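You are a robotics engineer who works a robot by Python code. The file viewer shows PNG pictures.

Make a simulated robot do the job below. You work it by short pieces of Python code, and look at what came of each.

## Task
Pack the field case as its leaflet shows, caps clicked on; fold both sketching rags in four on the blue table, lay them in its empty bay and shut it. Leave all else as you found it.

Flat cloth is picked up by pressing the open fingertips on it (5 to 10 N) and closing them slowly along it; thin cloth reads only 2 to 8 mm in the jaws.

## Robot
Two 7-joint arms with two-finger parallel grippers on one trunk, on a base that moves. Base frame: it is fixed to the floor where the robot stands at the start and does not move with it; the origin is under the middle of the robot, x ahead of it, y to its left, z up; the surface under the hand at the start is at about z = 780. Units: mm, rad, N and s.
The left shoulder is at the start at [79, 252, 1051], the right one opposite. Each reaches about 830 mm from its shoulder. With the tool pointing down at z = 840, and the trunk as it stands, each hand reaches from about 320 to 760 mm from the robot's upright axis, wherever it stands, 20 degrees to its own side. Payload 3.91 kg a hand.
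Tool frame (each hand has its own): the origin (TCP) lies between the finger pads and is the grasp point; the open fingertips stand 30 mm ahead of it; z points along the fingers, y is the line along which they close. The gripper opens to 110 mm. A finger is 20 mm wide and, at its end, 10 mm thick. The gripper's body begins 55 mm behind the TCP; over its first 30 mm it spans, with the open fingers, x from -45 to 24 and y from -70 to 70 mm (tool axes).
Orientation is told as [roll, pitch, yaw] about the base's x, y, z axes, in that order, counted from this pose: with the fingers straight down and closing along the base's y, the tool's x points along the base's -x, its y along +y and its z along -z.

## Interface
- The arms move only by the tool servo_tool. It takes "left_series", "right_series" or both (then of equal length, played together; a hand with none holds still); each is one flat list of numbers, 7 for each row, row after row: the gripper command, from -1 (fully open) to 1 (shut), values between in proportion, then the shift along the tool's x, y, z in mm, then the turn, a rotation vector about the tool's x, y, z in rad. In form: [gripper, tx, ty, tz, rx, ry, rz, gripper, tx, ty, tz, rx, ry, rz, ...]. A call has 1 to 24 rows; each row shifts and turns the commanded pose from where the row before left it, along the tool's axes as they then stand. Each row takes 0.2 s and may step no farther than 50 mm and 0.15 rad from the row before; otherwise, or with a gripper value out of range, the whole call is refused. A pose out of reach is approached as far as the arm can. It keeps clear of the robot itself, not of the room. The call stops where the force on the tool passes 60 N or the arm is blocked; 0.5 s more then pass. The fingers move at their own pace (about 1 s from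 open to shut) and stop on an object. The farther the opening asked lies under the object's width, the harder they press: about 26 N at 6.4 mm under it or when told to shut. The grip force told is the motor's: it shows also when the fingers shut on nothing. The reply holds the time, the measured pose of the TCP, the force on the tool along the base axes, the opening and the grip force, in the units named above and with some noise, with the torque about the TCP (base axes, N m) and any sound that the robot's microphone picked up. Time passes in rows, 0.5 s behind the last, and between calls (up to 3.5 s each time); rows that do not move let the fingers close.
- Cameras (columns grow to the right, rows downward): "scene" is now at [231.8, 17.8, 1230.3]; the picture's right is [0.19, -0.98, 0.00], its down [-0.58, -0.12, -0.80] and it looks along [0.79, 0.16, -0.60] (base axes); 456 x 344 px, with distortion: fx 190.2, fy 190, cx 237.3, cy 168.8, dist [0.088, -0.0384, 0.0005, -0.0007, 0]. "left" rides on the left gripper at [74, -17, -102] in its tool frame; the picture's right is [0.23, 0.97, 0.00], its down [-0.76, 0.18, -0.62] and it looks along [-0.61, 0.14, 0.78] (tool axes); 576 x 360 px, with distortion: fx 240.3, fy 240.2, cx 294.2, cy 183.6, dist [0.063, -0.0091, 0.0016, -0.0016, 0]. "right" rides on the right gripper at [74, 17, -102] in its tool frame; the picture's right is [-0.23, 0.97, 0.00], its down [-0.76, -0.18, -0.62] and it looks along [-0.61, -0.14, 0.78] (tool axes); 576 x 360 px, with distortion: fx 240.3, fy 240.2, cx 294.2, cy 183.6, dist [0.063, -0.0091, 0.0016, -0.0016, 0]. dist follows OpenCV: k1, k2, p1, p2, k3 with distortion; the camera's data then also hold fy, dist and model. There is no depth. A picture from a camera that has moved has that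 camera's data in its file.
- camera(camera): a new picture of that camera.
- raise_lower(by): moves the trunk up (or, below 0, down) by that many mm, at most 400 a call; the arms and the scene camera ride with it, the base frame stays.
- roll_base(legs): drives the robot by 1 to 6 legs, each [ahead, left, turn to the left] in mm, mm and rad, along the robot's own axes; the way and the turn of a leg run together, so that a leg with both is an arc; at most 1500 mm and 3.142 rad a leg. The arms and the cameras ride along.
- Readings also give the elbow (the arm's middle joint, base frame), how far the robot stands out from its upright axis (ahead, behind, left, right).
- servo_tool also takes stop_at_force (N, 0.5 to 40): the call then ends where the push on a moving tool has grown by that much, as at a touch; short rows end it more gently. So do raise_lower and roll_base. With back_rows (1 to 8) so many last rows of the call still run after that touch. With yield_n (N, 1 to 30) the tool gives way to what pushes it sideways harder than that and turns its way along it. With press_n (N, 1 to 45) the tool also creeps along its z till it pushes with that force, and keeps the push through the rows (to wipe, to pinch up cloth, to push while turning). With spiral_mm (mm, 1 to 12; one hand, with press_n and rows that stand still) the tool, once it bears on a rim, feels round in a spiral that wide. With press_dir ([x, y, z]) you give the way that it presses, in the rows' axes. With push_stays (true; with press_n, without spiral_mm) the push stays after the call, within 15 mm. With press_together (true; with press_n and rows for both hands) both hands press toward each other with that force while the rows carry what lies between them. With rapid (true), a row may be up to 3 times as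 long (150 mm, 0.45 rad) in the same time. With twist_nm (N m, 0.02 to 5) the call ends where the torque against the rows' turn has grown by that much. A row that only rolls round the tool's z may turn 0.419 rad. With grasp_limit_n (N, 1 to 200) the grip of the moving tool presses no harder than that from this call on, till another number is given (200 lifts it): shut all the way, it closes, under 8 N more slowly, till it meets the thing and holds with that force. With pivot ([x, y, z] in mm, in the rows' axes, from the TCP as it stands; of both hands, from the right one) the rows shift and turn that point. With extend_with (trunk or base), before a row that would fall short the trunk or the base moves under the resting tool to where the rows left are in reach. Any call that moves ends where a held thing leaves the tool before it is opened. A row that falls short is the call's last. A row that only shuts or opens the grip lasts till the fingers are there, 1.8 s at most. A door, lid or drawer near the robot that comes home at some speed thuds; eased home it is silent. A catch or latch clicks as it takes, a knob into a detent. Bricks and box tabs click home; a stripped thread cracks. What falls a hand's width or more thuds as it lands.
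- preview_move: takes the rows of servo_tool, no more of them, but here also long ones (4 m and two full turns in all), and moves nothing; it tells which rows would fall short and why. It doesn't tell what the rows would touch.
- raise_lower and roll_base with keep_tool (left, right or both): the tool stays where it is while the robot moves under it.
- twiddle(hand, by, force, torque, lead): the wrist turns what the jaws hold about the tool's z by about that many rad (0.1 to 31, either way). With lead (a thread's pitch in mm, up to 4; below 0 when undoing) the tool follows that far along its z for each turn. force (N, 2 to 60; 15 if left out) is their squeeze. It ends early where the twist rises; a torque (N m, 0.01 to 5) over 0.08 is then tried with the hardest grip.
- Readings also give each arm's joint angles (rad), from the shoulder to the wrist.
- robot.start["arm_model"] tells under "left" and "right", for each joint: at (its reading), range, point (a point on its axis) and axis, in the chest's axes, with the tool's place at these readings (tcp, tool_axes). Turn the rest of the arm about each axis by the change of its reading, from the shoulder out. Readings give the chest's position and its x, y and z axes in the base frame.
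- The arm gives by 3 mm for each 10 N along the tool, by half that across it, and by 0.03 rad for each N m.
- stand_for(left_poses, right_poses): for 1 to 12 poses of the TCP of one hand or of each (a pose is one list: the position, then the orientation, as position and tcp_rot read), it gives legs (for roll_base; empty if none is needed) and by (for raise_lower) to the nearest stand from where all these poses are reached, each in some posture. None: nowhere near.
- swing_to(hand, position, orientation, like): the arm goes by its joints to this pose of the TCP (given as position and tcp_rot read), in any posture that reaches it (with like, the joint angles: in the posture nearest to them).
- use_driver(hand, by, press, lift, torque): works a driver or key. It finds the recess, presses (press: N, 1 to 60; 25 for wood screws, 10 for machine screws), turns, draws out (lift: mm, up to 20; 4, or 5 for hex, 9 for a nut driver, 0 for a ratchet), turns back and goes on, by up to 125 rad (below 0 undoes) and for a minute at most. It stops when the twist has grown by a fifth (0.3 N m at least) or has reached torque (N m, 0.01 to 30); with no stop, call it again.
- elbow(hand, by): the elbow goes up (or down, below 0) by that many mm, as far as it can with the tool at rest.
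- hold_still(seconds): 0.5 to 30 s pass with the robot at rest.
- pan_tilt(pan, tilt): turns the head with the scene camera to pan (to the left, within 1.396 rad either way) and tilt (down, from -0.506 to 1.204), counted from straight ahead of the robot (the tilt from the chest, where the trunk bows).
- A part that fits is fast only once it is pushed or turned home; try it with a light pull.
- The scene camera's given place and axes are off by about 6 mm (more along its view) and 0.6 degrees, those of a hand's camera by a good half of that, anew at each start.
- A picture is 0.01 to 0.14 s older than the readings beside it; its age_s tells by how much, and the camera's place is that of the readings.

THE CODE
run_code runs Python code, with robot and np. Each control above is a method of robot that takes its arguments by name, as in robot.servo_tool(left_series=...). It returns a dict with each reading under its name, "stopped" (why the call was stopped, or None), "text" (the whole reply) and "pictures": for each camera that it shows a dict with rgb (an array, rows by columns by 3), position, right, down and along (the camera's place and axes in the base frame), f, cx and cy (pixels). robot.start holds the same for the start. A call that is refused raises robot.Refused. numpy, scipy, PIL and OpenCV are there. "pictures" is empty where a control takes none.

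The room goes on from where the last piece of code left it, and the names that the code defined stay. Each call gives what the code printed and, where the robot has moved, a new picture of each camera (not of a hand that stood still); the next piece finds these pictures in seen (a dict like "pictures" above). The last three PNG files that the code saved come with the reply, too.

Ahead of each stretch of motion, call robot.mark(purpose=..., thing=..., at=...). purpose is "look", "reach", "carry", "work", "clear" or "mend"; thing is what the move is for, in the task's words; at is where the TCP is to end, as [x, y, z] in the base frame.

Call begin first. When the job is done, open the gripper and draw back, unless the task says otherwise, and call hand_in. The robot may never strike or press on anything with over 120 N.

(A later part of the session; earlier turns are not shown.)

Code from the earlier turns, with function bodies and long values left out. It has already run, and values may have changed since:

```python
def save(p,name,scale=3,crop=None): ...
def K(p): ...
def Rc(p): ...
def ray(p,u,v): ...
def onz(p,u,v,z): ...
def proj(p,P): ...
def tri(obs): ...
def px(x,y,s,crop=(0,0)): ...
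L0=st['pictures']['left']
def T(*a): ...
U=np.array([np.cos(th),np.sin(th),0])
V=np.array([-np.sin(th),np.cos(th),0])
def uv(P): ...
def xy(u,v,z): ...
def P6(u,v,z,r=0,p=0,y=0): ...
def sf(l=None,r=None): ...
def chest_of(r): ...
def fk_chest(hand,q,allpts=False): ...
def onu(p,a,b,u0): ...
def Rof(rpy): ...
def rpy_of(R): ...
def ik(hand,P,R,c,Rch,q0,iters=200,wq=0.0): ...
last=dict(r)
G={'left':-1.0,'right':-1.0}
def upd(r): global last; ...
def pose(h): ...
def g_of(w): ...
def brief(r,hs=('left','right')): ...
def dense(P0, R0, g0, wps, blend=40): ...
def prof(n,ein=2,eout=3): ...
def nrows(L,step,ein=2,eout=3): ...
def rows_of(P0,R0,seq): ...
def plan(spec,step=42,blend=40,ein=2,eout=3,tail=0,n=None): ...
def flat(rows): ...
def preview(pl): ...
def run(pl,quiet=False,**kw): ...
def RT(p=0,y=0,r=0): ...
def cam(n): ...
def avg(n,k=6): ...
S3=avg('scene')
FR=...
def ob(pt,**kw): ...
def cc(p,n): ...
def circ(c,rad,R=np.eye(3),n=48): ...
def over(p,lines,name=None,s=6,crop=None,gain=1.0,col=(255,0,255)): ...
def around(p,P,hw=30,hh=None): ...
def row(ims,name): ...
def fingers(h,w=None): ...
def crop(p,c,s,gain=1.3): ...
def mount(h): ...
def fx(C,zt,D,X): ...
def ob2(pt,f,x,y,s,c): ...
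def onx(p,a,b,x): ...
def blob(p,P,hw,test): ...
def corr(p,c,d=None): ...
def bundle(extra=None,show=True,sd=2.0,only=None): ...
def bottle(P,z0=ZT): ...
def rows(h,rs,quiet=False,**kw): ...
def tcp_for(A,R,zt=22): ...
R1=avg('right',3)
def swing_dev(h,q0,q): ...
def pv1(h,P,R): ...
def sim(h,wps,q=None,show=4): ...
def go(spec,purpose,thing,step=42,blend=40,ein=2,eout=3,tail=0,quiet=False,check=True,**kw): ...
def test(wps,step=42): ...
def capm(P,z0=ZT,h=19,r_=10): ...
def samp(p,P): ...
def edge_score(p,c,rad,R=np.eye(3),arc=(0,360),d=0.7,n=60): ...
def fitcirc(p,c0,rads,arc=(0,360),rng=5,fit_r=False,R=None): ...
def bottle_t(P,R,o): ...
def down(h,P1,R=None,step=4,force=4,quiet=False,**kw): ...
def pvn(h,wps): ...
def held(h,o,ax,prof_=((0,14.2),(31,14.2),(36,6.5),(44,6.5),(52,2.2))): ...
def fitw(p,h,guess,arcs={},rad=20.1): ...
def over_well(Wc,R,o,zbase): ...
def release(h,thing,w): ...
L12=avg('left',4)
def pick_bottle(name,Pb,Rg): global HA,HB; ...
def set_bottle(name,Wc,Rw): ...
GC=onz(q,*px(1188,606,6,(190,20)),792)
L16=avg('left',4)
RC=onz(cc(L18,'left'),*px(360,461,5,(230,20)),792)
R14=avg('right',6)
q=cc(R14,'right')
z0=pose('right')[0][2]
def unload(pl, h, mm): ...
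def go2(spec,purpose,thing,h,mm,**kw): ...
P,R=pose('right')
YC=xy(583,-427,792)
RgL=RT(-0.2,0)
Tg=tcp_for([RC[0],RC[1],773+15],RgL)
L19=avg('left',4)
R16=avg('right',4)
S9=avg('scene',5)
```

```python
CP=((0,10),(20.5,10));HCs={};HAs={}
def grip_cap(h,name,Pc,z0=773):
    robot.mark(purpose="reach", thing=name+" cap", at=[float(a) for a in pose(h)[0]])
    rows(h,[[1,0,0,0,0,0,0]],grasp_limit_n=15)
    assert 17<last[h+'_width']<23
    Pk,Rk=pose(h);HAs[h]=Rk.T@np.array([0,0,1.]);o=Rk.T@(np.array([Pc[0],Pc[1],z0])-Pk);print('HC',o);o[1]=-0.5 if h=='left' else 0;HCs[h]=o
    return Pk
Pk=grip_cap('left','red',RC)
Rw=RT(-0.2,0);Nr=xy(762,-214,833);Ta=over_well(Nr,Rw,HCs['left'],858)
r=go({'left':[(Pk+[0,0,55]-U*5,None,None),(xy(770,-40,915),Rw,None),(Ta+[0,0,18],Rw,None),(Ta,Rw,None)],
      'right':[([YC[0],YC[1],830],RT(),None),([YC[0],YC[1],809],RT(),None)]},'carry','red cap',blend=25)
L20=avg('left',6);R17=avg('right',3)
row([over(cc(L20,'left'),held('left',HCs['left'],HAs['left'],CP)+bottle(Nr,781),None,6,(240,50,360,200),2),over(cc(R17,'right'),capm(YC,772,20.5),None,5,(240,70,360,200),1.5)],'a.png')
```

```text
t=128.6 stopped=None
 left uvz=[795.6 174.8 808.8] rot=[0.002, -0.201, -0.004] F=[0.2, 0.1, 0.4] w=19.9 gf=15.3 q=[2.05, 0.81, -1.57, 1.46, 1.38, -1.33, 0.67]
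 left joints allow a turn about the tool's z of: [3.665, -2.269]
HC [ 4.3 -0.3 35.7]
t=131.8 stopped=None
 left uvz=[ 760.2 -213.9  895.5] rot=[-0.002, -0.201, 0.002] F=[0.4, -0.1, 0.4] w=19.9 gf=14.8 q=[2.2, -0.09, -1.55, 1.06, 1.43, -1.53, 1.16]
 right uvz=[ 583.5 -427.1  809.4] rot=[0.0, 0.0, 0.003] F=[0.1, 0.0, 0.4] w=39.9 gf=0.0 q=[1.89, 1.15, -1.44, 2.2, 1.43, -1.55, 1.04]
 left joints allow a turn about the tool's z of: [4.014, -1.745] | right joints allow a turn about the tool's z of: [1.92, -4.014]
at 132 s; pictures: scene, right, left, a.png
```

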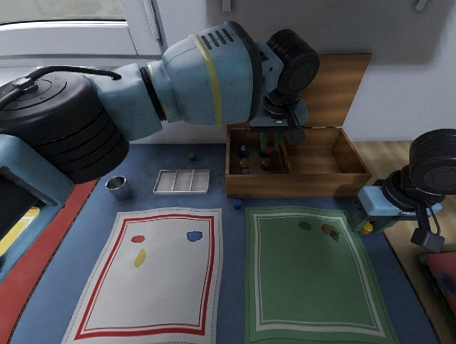

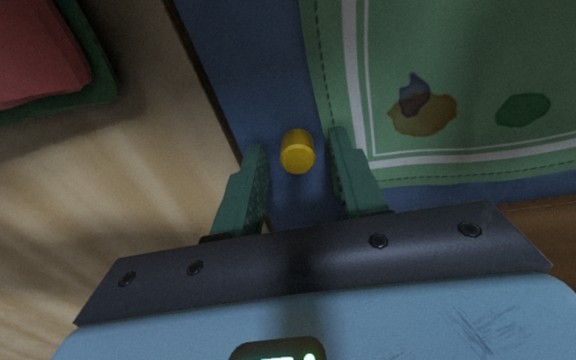

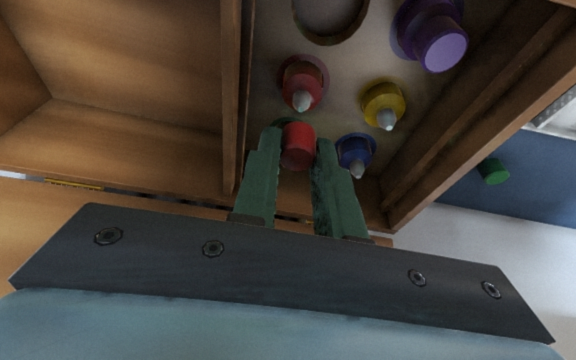

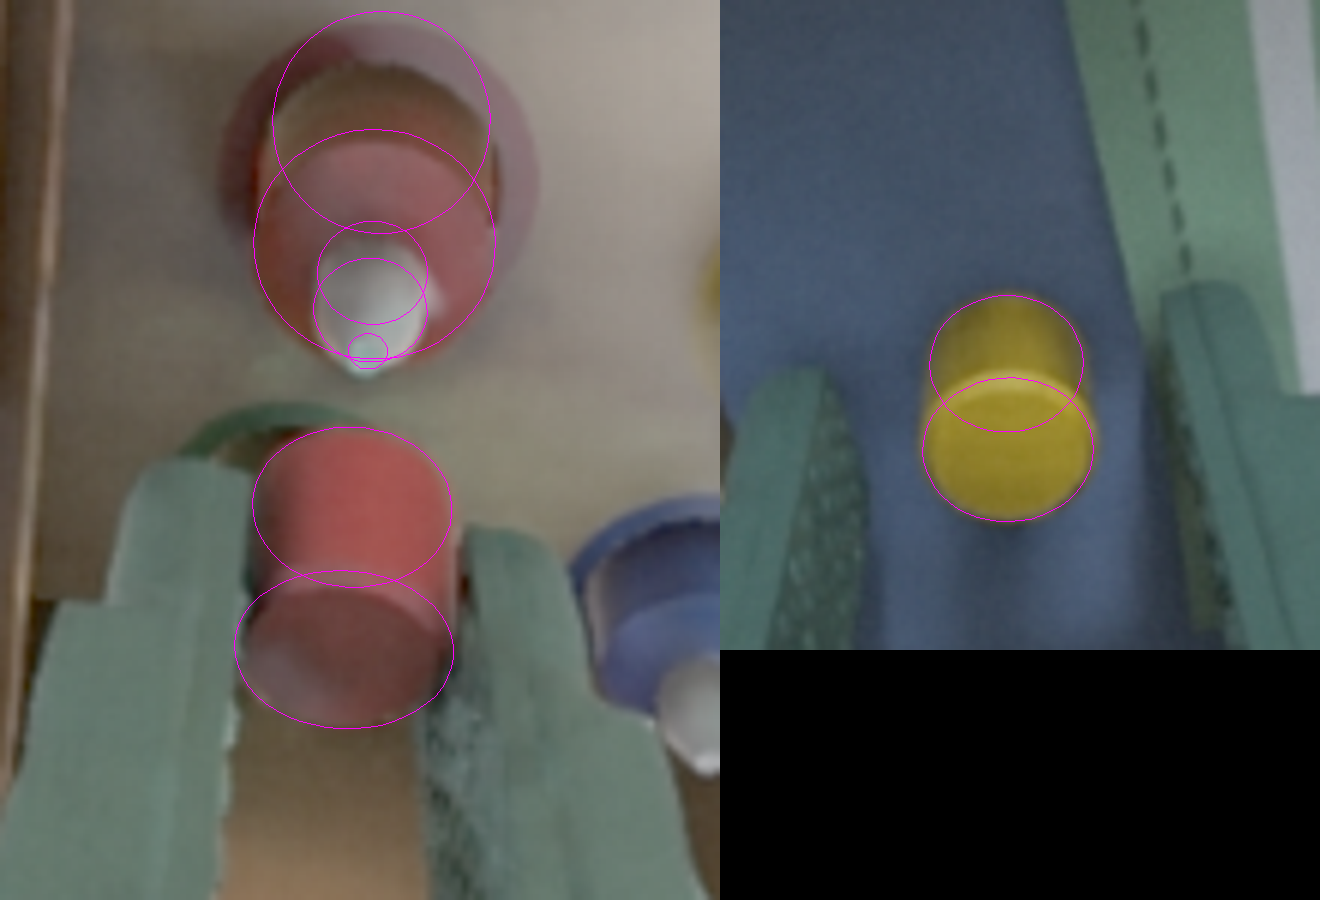

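```python
def set_cap(h,name,Np,Rw):
    Ta=over_well(Np,Rw,HCs[h],838);Tb=over_well(Np,Rw,HCs[h],811)
    go({h:[(Ta,Rw,None)]},'carry',name+' cap',step=12,ein=1,eout=1,quiet=True)
    r=down(h,Tb,Rw,step=3,force=3,quiet=True);P,R=pose(h);b=P+R@HCs[h];print('cap base',uv(b),r['stopped'] is not None, r[h+'_wrist_force']);return b
def press_cap(h,name,b,Rw,force=32):
    tilt=abs(Rw[2,0])>0.03;edge=np.array([8.5 if tilt else 0,0,30.])
    Tp=np.array([b[0],b[1],b[2]+20.5+6])-Rw@edge
    robot.mark(purpose="work", thing=name+" cap", at=[float(a) for a in Tp-[0,0,8]])
    rows(h,[[g_of(32),0,0,0,0,0,0]],quiet=True)
    run(plan({h:[(Tp,Rw,None)]},step=14,ein=1,eout=1),quiet=True)
    rows(h,[[1,0,0,0,0,0,0]],quiet=True)
    assert last[h+'_width']<3
    dn=list(pose(h)[1].T@np.array([0,0,-1.]))
    r=rows(h,[[1]+[2*a for a in dn]+[0,0,0]]*7,quiet=True,stop_at_force=3)
    P,R=pose(h);z0=(P+R@edge)[2];print('touch at',z0,r['stopped'] is not None)
    r=rows(h,[[1,0,0,0,0,0,0]]*5,press_n=force,press_dir=[float(a) for a in dn]);P,R=pose(h);print('sank',z0-(P+R@edge)[2]);return r
q=cc(L20,'left');Nr=onz(q,*px(366,360,6,(240,50)),833);print(uv(Nr))
b=set_cap('left','red',Nr,Rw)
assert b[2]<823
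r=press_cap('left','red',b,Rw)
```

```text
[ 763.1 -214.   833. ]
cap base [ 762.6 -213.7  819.4] True [0.1, 0.1, 1.1]
touch at 841.8000801595002 True
t=140.3 stopped=None
 left uvz=[ 764.6 -214.1  870.9] rot=[-0.005, -0.209, 0.001] F=[0.3, 2.1, 30.9] w=0.0 gf=6.0 q=[2.15, -0.1, -1.54, 1.04, 1.37, -1.51, 1.15]
 left joints allow a turn about the tool's z of: [4.014, -1.92] | heard: snap
sank 2.010474889245188
at 140 s; pictures: scene, left
```

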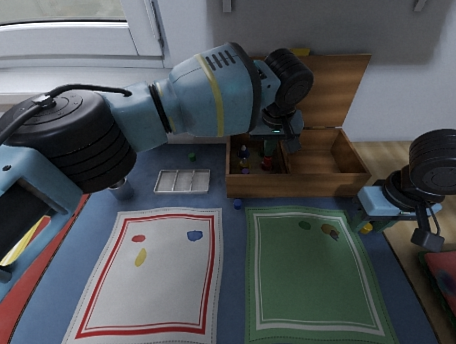

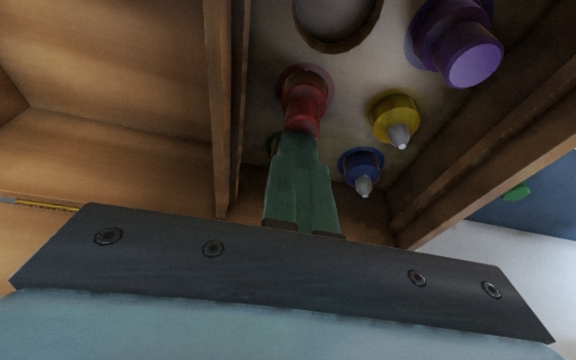

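```python
P,R=pose('left');RgL=RT(-0.25,0);Tg=tcp_for([GC[0],GC[1],773+15.5],RgL)
r=go2({'left':[(P+[0,0,38],None,None),(xy(795,-40,905),RgL,g_of(40)),(Tg+[0,0,45],RgL,None)]},'reach','green cap','left',15,blend=25)
L21=avg('left',4)
over(cc(L21,'left'),capm(GC,773,20.5),'a.png',6,(230,50,370,190),1.5)
```

```text
t=142.9 stopped=None
 left uvz=[806.8   7.2 854.1] rot=[0.005, -0.248, -0.004] F=[-2.4, -0.8, 0.9] w=40.1 gf=0.0 q=[2.09, 0.46, -1.52, 1.4, 1.31, -1.45, 0.96]
 left joints allow a turn about the tool's z of: [3.84, -2.094]
at 143 s; pictures: scene, left, a.png
```

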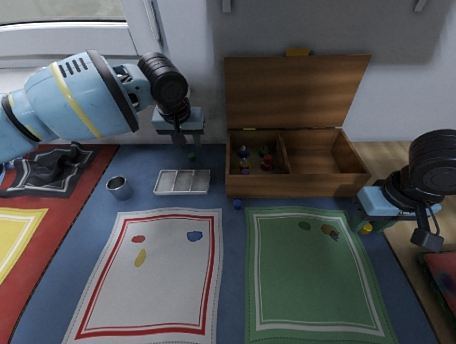

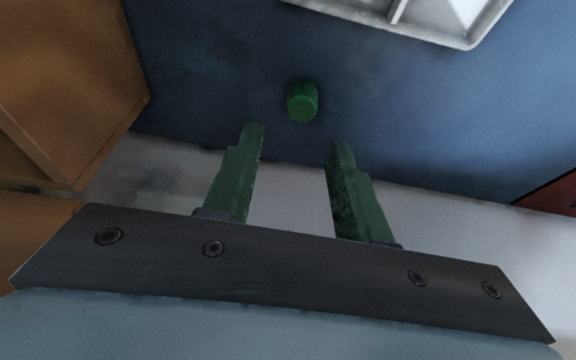

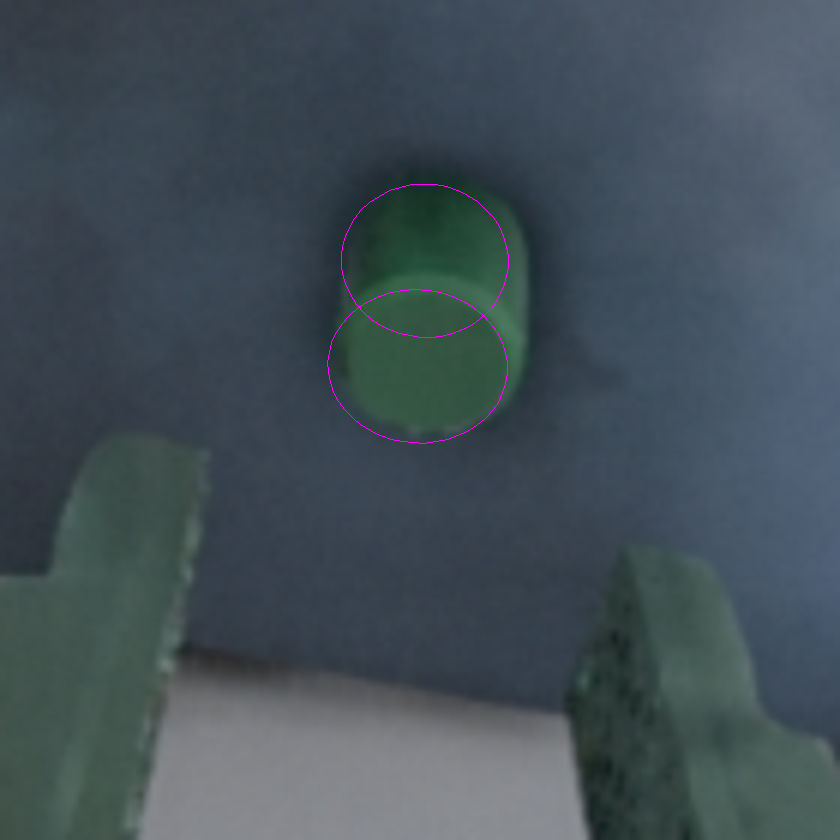

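```python
print(r['left_moment'])
r=upd(robot.hold_still(seconds=0.5));print(r['left_wrist_force'],r['left_moment'],uv(r['left_position']))
S10=avg('scene',6);P,R=pose('left')
box=[[P+R@np.array(a) for a in([24,y,-55],[-45,y,-55],[-45,y,-85],[24,y,-85],[24,y,-55])] for y in(-50,50)]
over(cc(S10,'scene'),box+[[xy(841,-9,943),xy(841,200,943)]],'a.png',9,(130,60,240,170),1.6)
```

```text
[0.07, -0.19, 0.04]
[-2.8, -1.1, 1.3] [0.11, -0.23, 0.04] [806.7   7.2 854. ]
at 143 s; pictures: scene, a.png
```

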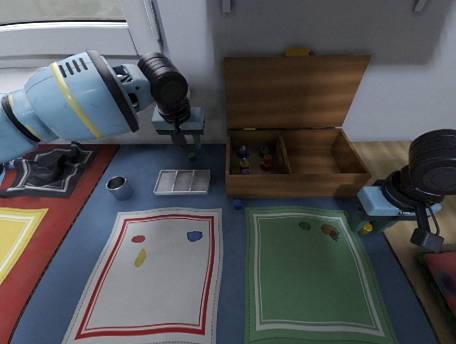

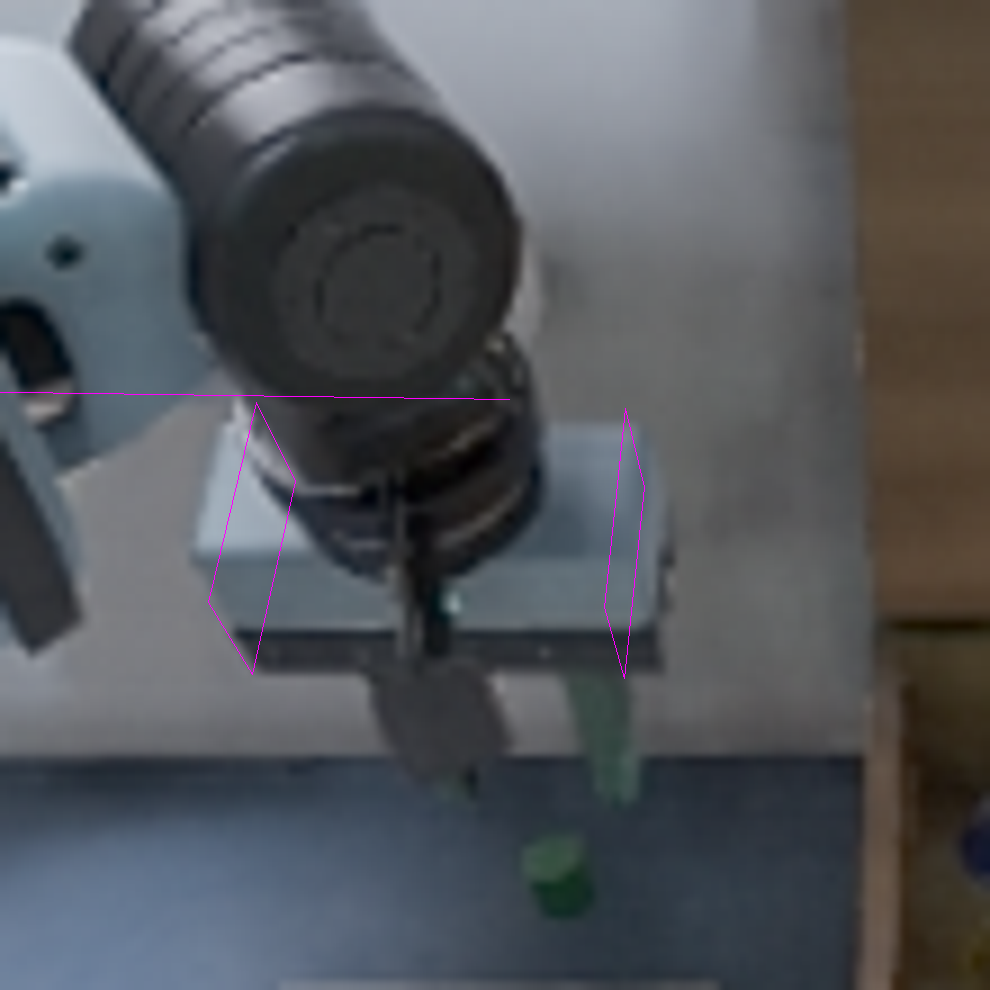

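```python
GC=onz(cc(L21,'left'),*px(431,352,6,(230,50)),793.5);print(uv(GC))
RgL=RT(-0.34,0);Tg=tcp_for([GC[0],GC[1],773+16],RgL)
r=go({'left':[(Tg+[0,0,25]-U*6,RT(-0.32,0),None),(Tg,RgL,None)]},'reach','green cap',step=18)
L22=avg('left',4)
over(cc(L22,'left'),capm(GC,773,20.5),'a.png',6,(230,70,370,200),1.7)
```

```text
[810.2   7.5 793.5]
t=144.9 stopped=None
 left uvz=[803.5   6.7 809.7] rot=[-0.002, -0.331, 0.003] F=[0.0, 0.1, 0.7] w=40.1 gf=0.0 q=[2.03, 0.49, -1.58, 1.49, 1.19, -1.33, 1.05]
 left joints allow a turn about the tool's z of: [4.014, -2.967]
at 145 s; pictures: scene, left, a.png
```

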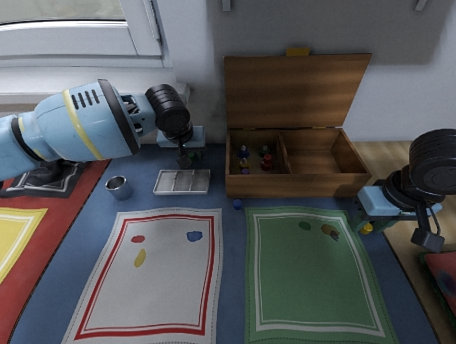

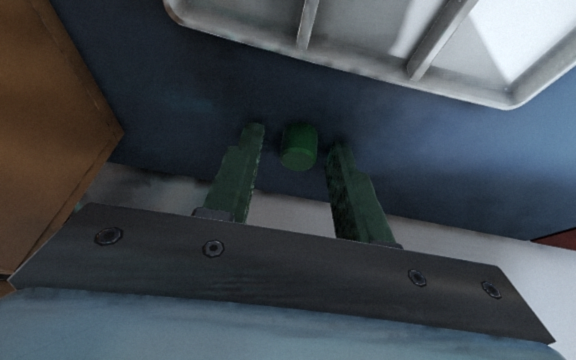

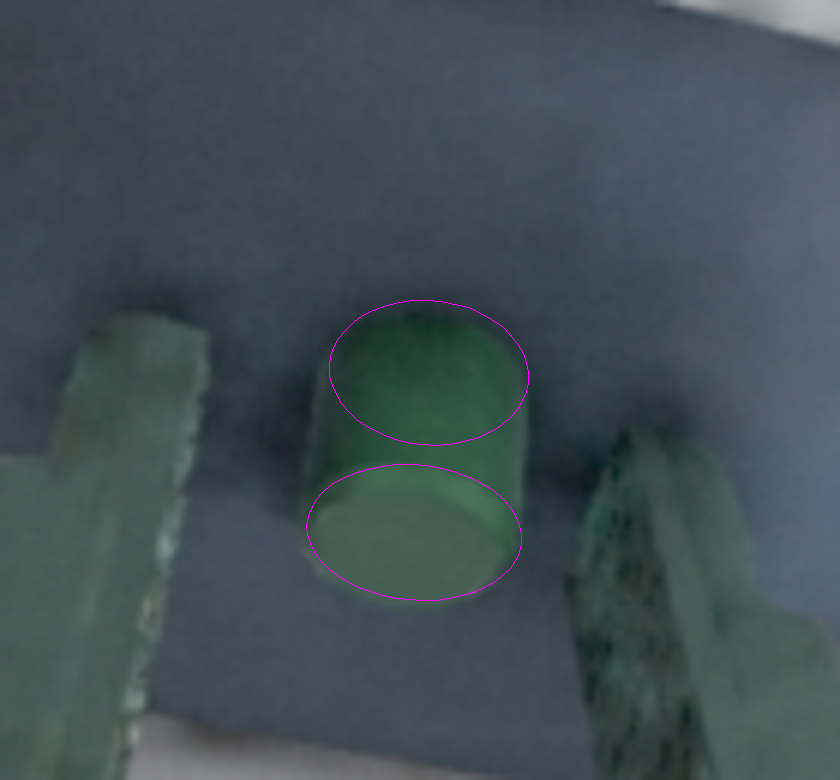

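```python
Pk=grip_cap('left','green',GC+U*0.7)
Rw=RT(-0.34,0);Ng=xy(814.5,-213,833);Ta=over_well(Ng,Rw,HCs['left'],856)
r=go({'left':[(Pk+[0,0,45]-U*20,Rw,None),(xy(780,-30,912),Rw,None),(Ta+[0,0,18]-U*8,Rw,None),(Ta,Rw,None)]},'carry','green cap',blend=25)
L23=avg('left',6)
over(cc(L23,'left'),held('left',HCs['left'],HAs['left'],CP)+bottle(Ng,781),'a.png',6,(240,20,360,190),2)
```

```text
t=146.2 stopped=None
 left uvz=[803.6   6.8 809.6] rot=[-0.002, -0.331, 0.003] F=[-0.2, 0.1, 0.6] w=20.4 gf=14.9 q=[2.03, 0.49, -1.58, 1.49, 1.19, -1.33, 1.05]
 left joints allow a turn about the tool's z of: [4.014, -2.967]
HC [ 5.   0.7 37. ]
t=148.8 stopped=None
 left uvz=[ 807.  -212.8  892.8] rot=[-0.003, -0.344, 0.003] F=[0.0, 0.0, 0.7] w=20.4 gf=15.2 q=[2.17, -0.13, -1.52, 0.94, 1.26, -1.46, 1.09]
 left joints allow a turn about the tool's z of: [4.014, -1.92]
at 149 s; pictures: scene, left, a.png
```

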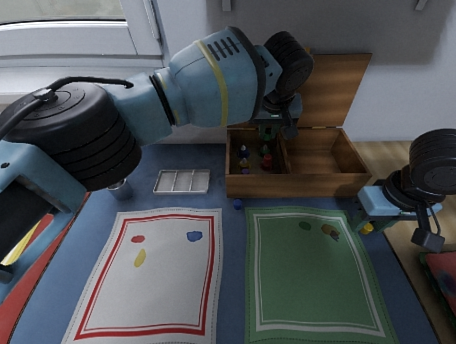

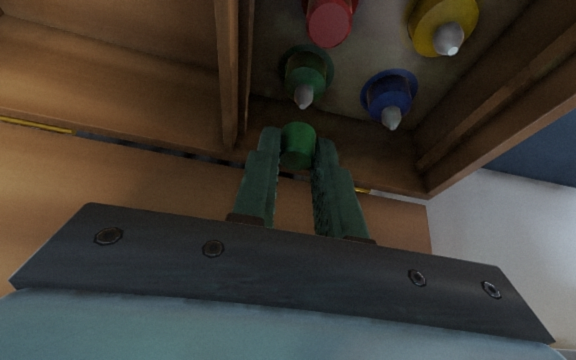

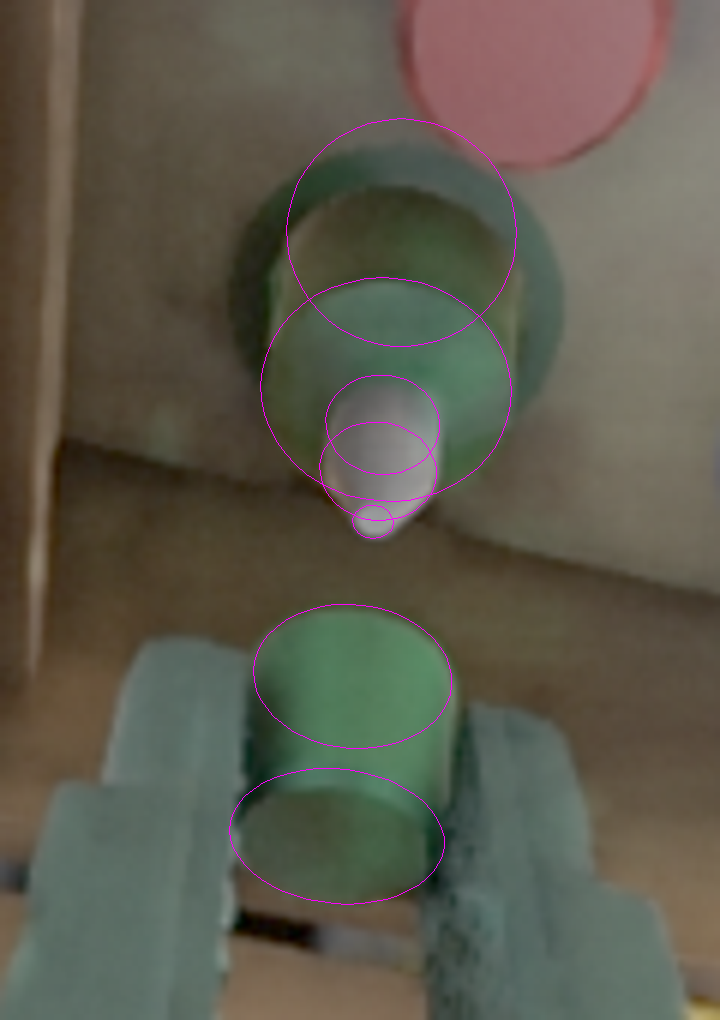

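```python
Ng=onz(cc(L23,'left'),*px(375,523,6,(240,20)),833);print(uv(Ng))
b=set_cap('left','green',Ng,Rw)
assert b[2]<823
r=press_cap('left','green',b,Rw)
```

```text
[ 814.6 -212.8  833. ]
cap base [ 814.1 -212.6  818.9] True [0.1, 0.4, 1.4]
touch at 841.7827197509527 True
t=157.1 stopped=None
 left uvz=[ 811.9 -213.5  870.9] rot=[-0.003, -0.358, -0.002] F=[0.0, 2.0, 31.3] w=0.0 gf=0.1 q=[2.13, -0.14, -1.54, 0.91, 1.23, -1.41, 1.08]
 left joints allow a turn about the tool's z of: [4.014, -1.92] | heard: snap
sank 1.9589930653504553
at 157 s; pictures: scene, left
```

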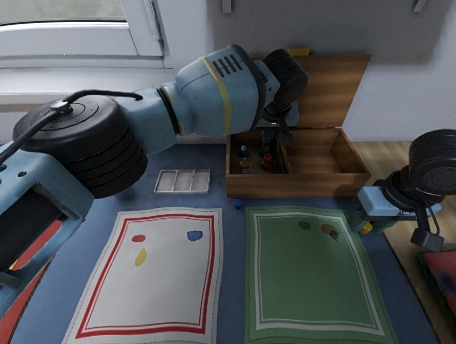

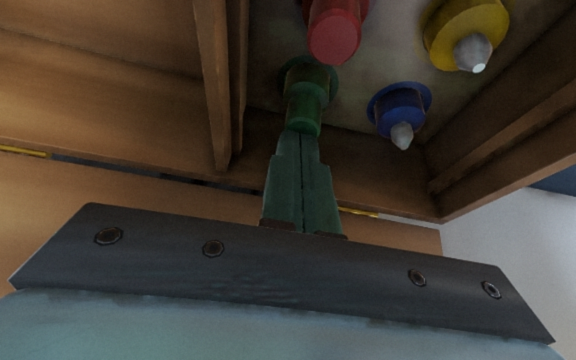

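```python
Pk=grip_cap('right','yellow',YC,772)
P,R=pose('left');Rw=RT(0,0);Ny=xy(761.5,-163,830);Ta=over_well(Ny,Rw,HCs['right'],860)
r=go2({'right':[(Pk+[0,0,70],None,None),(xy(680,-345,918),Rw,None),(Ta+[0,0,14]-V*20,Rw,None),(Ta,Rw,None)],
       'left':[(P+[0,0,38]-U*12,None,None),(xy(720,40,912),RT(-0.1,0),g_of(64)),(xy(686,160,885),RT(),None)]},'carry','yellow cap','left',15,blend=25)
L24=avg('left',4);R18=avg('right',6)
def cupm(P,z0=773,h=48,r0=21,r1=21): return [circ([P[0],P[1],z0],r0),circ([P[0],P[1],z0+h],r1)]
row([over(cc(L24,'left'),cupm(xy(686,160,0)),None,6,(235,50,365,200),1.3),over(cc(R18,'right'),held('right',HCs['right'],HAs['right'],CP)+bottle(Ny,778),None,6,(240,50,360,200),2)],'a.png')
```

```text
t=159.4 stopped=None
 right uvz=[ 583.2 -426.8  810.7] rot=[-0.002, -0.005, 0.003] F=[-0.7, 0.4, 2.8] w=20.2 gf=15.3 q=[1.89, 1.14, -1.43, 2.19, 1.42, -1.55, 1.04]
 right joints allow a turn about the tool's z of: [1.92, -4.014]
HC [ 0.4 -0.1 38.7]
t=163.4 stopped=None
 right uvz=[ 762.4 -163.2  897.2] rot=[0.002, 0.004, 0.001] F=[0.1, 0.2, 0.3] w=20.2 gf=14.9 q=[2.12, 0.15, -1.4, 1.18, 1.49, -1.71, 1.01]
 left uvz=[687.3 160.3 887.6] rot=[0.002, 0.014, 0.0] F=[0.1, 0.0, 0.1] w=64.5 gf=0.0 q=[2.09, 0.94, -1.4, 1.79, 1.57, -1.7, 0.85]
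 left joints allow a turn about the tool's z of: [3.84, -2.094] | right joints allow a turn about the tool's z of: [1.92, -4.014]
at 163 s; pictures: scene, right, left, a.png
```

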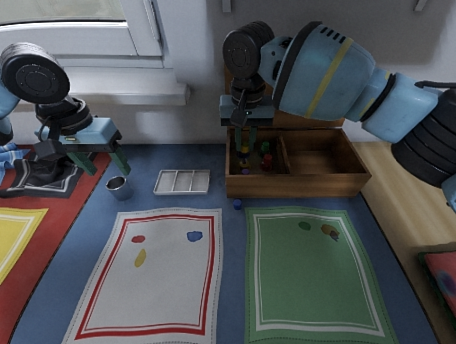

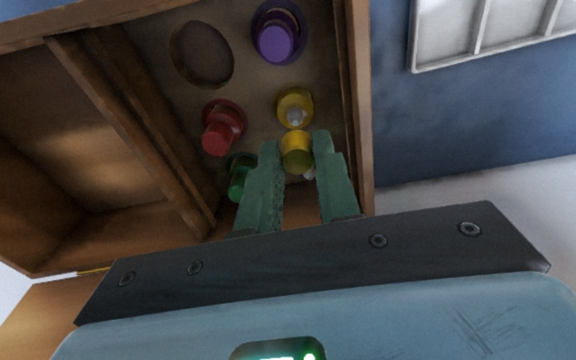

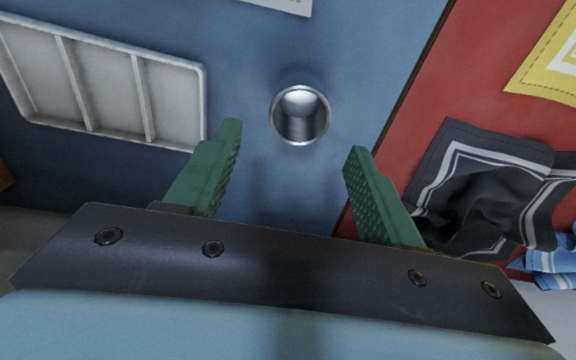

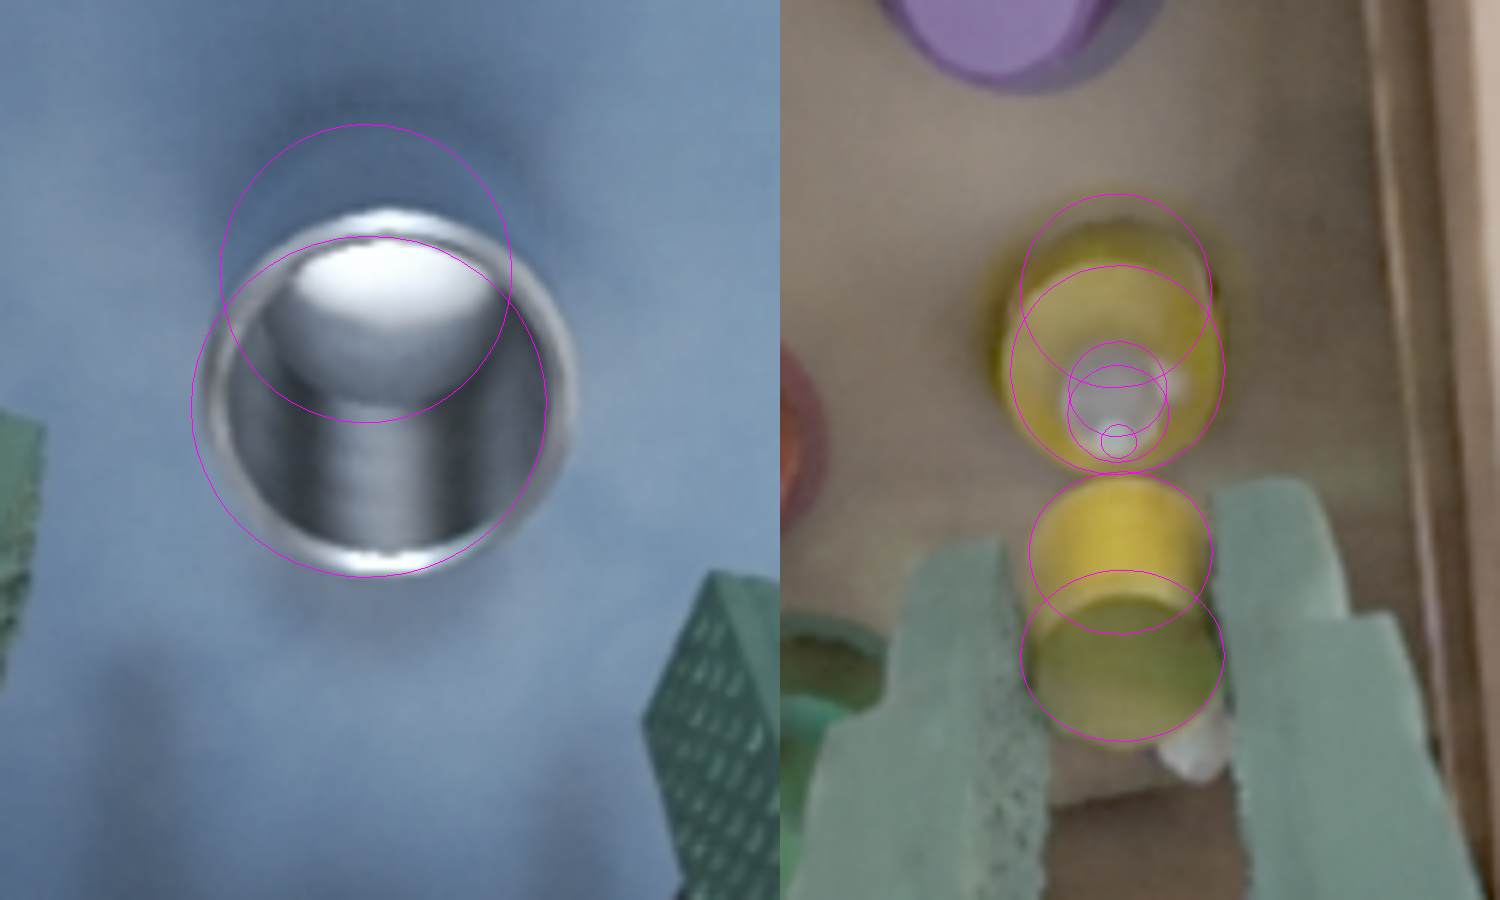

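```python
HCs['right']=HCs['right']+[0,0,-1.2]
Ny=onz(cc(R18,'right'),*px(1111-780,440,6,(240,50)),830);print(uv(Ny))
b=set_cap('right','yellow',Ny,Rw)
assert b[2]<823
r=press_cap('right','yellow',b,Rw)
assert 'snap' in r['text']
BC=xy(644.5,-143,792);P,R=pose('right');RgR=RT(-0.25,0);Tg=tcp_for([BC[0],BC[1],772+15.5],RgR)
print(uv(Tg))
```

```text
[ 761.1 -163.9  830. ]
cap base [ 760.6 -163.3  817.9] True [0.1, 0.4, 0.5]
touch at 840.1004799974401 True
t=172.1 stopped=None
 right uvz=[ 759.6 -162.6  868.3] rot=[0.0, -0.005, -0.004] F=[-0.1, -2.3, 31.6] w=0.0 gf=3.7 q=[2.08, 0.16, -1.43, 1.19, 1.46, -1.67, 1.03]
 right joints allow a turn about the tool's z of: [1.92, -4.014] | heard: snap
sank 1.8001049982214
[ 639.1 -143.   808.8]
at 172 s; pictures: scene, right
```

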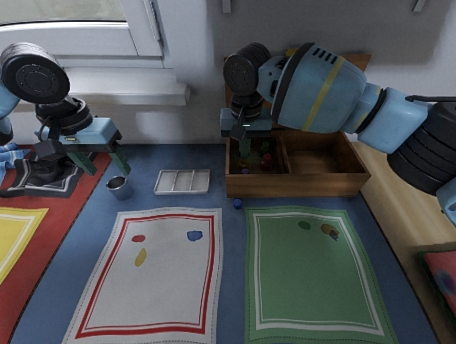

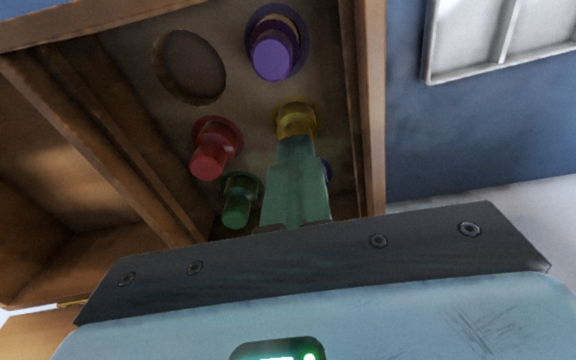

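```python
r=go2({'right':[(P+[0,0,40],None,None),(Tg+[0,0,100]-U*2,RT(-0.2,0),g_of(38)),(Tg+[0,0,45],RgR,None)]},'reach','blue cap','right',15,blend=20,step=35)
R19=avg('right',4)
over(cc(R19,'right'),capm(BC,772,20.5),'a.png',6,(230,50,370,190),1.7)
```

```text
t=174.5 stopped=None
 right uvz=[ 639.6 -143.5  851.6] rot=[-0.005, -0.241, 0.0] F=[0.3, 0.2, 0.2] w=38.0 gf=0.0 q=[2.05, 0.28, -1.51, 1.88, 1.25, -1.64, 1.58]
 right joints allow a turn about the tool's z of: [1.571, -4.538]
at 174 s; pictures: scene, right, a.png
```

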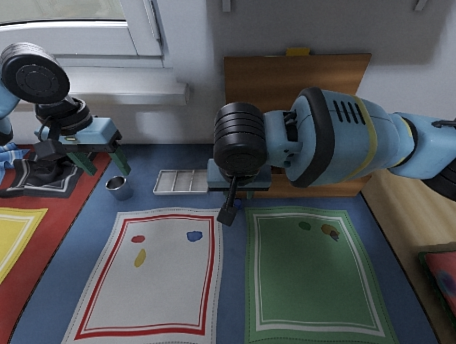

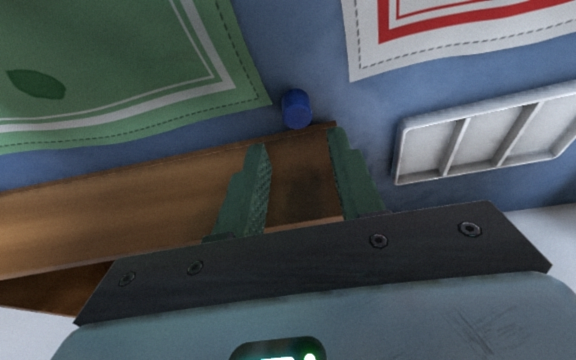

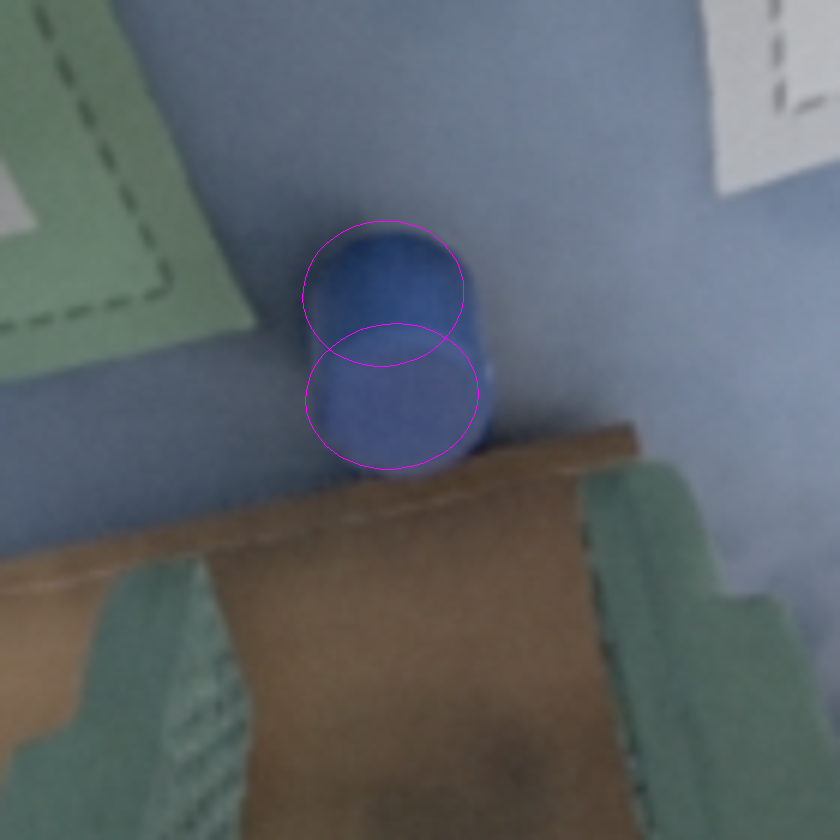

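```python
BC=onz(cc(R19,'right'),*px(402,401,6,(230,50)),793.5);print(uv(BC))
Tg=tcp_for([BC[0],BC[1],773+16],RgR)
r=go({'right':[(Tg+[0,0,20],RgR,None),(Tg,RgR,None)]},'reach','blue cap',step=18)
Pk=grip_cap('right','blue',BC,773)
Rw=RT(-0.27,0);Rw=RgR;Nb=xy(813,-163,831);Ta=over_well(Nb,Rw,HCs['right'],856)
r=go({'right':[(Pk+[0,0,105],Rw,None),(Ta+[0,0,18]-U*12,Rw,None),(Ta,Rw,None)]},'carry','blue cap',blend=18,step=35)
R20=avg('right',6)
over(cc(R20,'right'),held('right',HCs['right'],HAs['right'],CP)+bottle(Nb,779),'a.png',6,(240,30,360,190),2)
```

```text
[ 644.2 -141.8  793.5]
t=175.6 stopped=None
 right uvz=[ 639.3 -142.   810.8] rot=[0.004, -0.251, -0.002] F=[0.2, 0.1, 0.0] w=38.0 gf=0.0 q=[1.98, 0.28, -1.56, 1.87, 1.16, -1.58, 1.58]
 right joints allow a turn about the tool's z of: [1.745, -4.712]
t=177.0 stopped=None
 right uvz=[ 639.4 -142.   810.8] rot=[0.004, -0.251, -0.002] F=[0.1, 0.0, 0.1] w=20.4 gf=14.8 q=[1.98, 0.28, -1.56, 1.87, 1.16, -1.58, 1.58]
 right joints allow a turn about the tool's z of: [1.745, -4.712]
HC [ 4.7  0.  37.8]
t=179.7 stopped=None
 right uvz=[ 807.7 -161.7  894.6] rot=[-0.007, -0.251, 0.008] F=[0.3, 0.3, 0.4] w=20.4 gf=15.1 q=[2.12, 0.15, -1.44, 1.19, 1.28, -1.56, 1.01]
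 right joints allow a turn about the tool's z of: [2.094, -4.014]
at 180 s; pictures: scene, right, a.png
```

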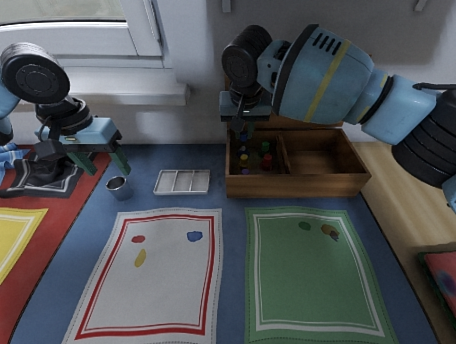

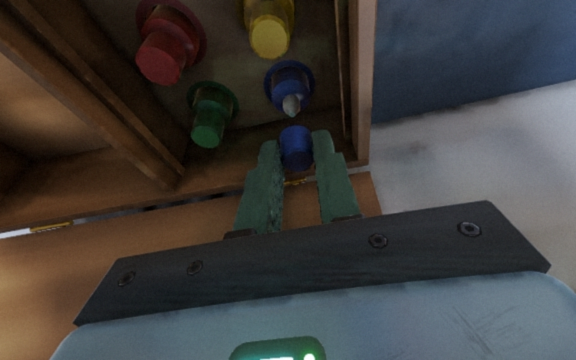

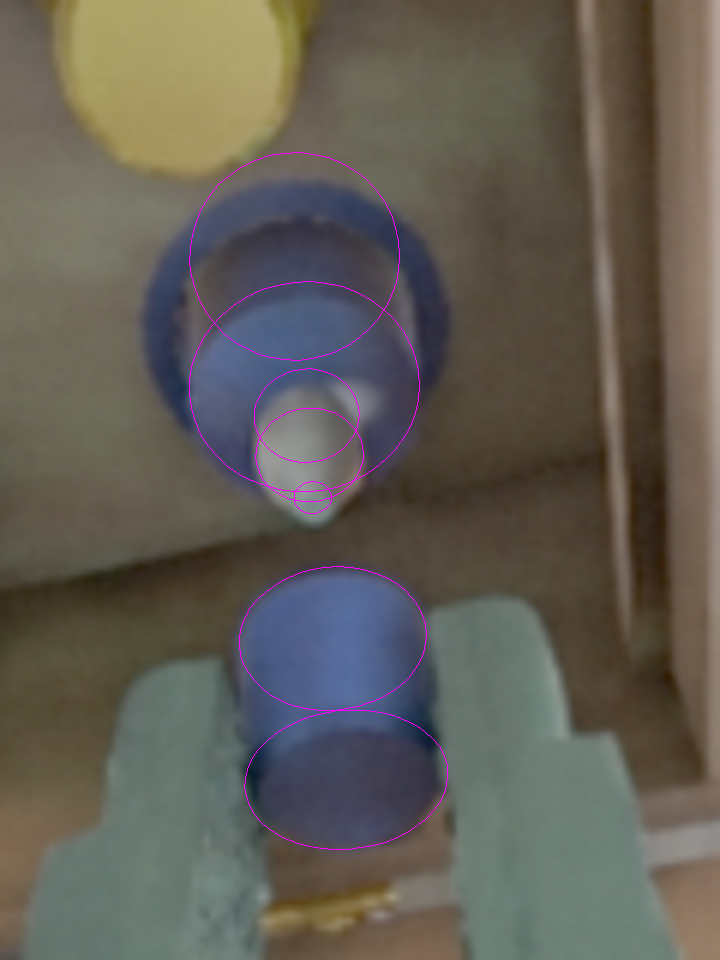

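```python
Nb=onz(cc(R20,'right'),*px(314,509,6,(240,30)),831.5);print(uv(Nb))
b=set_cap('right','blue',Nb,Rw)
assert b[2]<824
r=press_cap('right','blue',b,Rw)
q=cc(L24,'left')
for z in (818,821,824,827):
    c_,dr,sc=fitcirc(q,xy(684,162,z),[22.0],(0,360),4,True);print(z,uv(c_),22+dr,sc)
FR['L24']=(L24,'left');FR['L16']=(L16,'left');FR['L12']=(L12,'left')
S11=avg('scene',6)
ims=[]
for p_,n,hw in((S11,'scene',20),(S3,'scene',20),(R1,'right',30),(L0,'left',20)):
    qq=cc(p_,n);ims.append(over(qq,cupm(xy(686,159,0),774,48,19,22),None,400/2/hw,around(qq,xy(686,159,798),hw),1.4))
row(ims,'a.png')
```

```text
[ 814.2 -163.2  831.5]
cap base [ 813.4 -162.7  819.4] True [-0.7, -0.3, 1.1]
touch at 840.7289537633503 True
t=188.2 stopped=None
 right uvz=[ 814.  -162.3  869.8] rot=[0.005, -0.265, 0.005] F=[-0.8, -2.6, 31.1] w=0.0 gf=1.5 q=[2.08, 0.15, -1.45, 1.16, 1.25, -1.5, 1.0]
 right joints allow a turn about the tool's z of: [2.094, -4.014] | heard: snap
sank 2.1075956601273447
818 [685.2 162.2 818. ] 22.537392645299875 0.7193469811270901
821 [683.9 161.9 821. ] 22.12554861463809 0.7228692010763421
824 [682.7 161.5 824. ] 21.726759648641153 0.7261631347174082
827 [681.6 161.1 827. ] 21.301757386228626 0.7297110550091672
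at 188 s; pictures: scene, right, a.png
```

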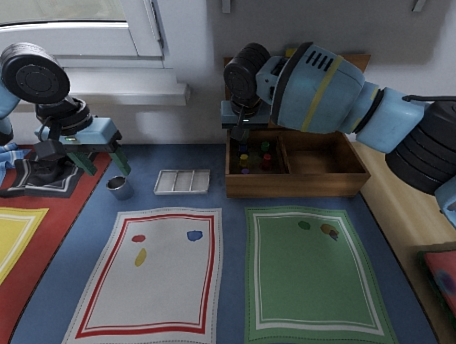

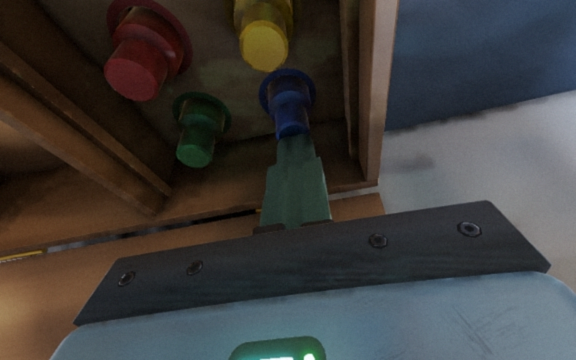

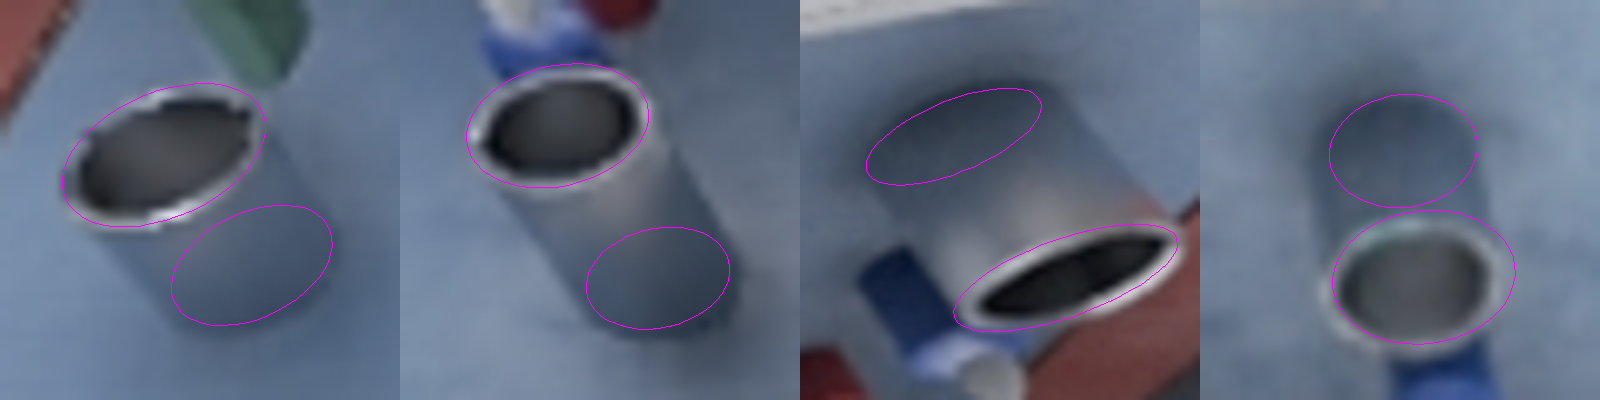

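```python
P,R=pose('right');Pcup=xy(683.6,161.8,821.5)
r=go2({'left':[([Pcup[0],Pcup[1],862],RT(),g_of(60)),([Pcup[0],Pcup[1],839],RT(),None)],
       'right':[(P+[0,0,42]-U*14,None,None),(xy(690,-290,912),RT(-0.1,0),None),(xy(600,-400,905),RT(),g_of(40))]},'reach','cup','right',15,blend=25)
L25=avg('left',4);q=cc(L25,'left');S12=avg('scene',6)
for z in (818,821,824):
    c_,dr,sc=fitcirc(q,xy(684,162,z),[22.0],(0,360),3,True);print(z,uv(c_),22+dr,sc)
row([over(q,cupm(Pcup,773,48.5,22,22),None,5,(220,60,380,220),1.3),crop(S12,(215,120,305,200),9,2.0)],'a.png')
```

```text
t=191.0 stopped=None
 left uvz=[685.3 162.1 838.8] rot=[0.002, 0.005, 0.0] F=[0.1, -0.1, 0.0] w=61.5 gf=0.0 q=[2.0, 0.96, -1.43, 1.81, 1.49, -1.61, 0.85]
 right uvz=[ 600.  -399.7  907.1] rot=[-0.005, 0.016, -0.001] F=[0.2, 0.0, 0.2] w=39.7 gf=0.1 q=[2.04, 1.02, -1.28, 2.13, 1.64, -1.78, 1.11]
 left joints allow a turn about the tool's z of: [3.84, -2.094] | right joints allow a turn about the tool's z of: [1.92, -4.014]
818 [684.7 162.6 818. ] 21.23153532628859 0.8504103881174834
821 [684.4 161.8 821. ] 21.98625580838353 0.7426286291808313
824 [682.7 161.8 824. ] 21.703657231991006 0.7542312101512496
at 191 s; pictures: scene, right, left, a.png
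```

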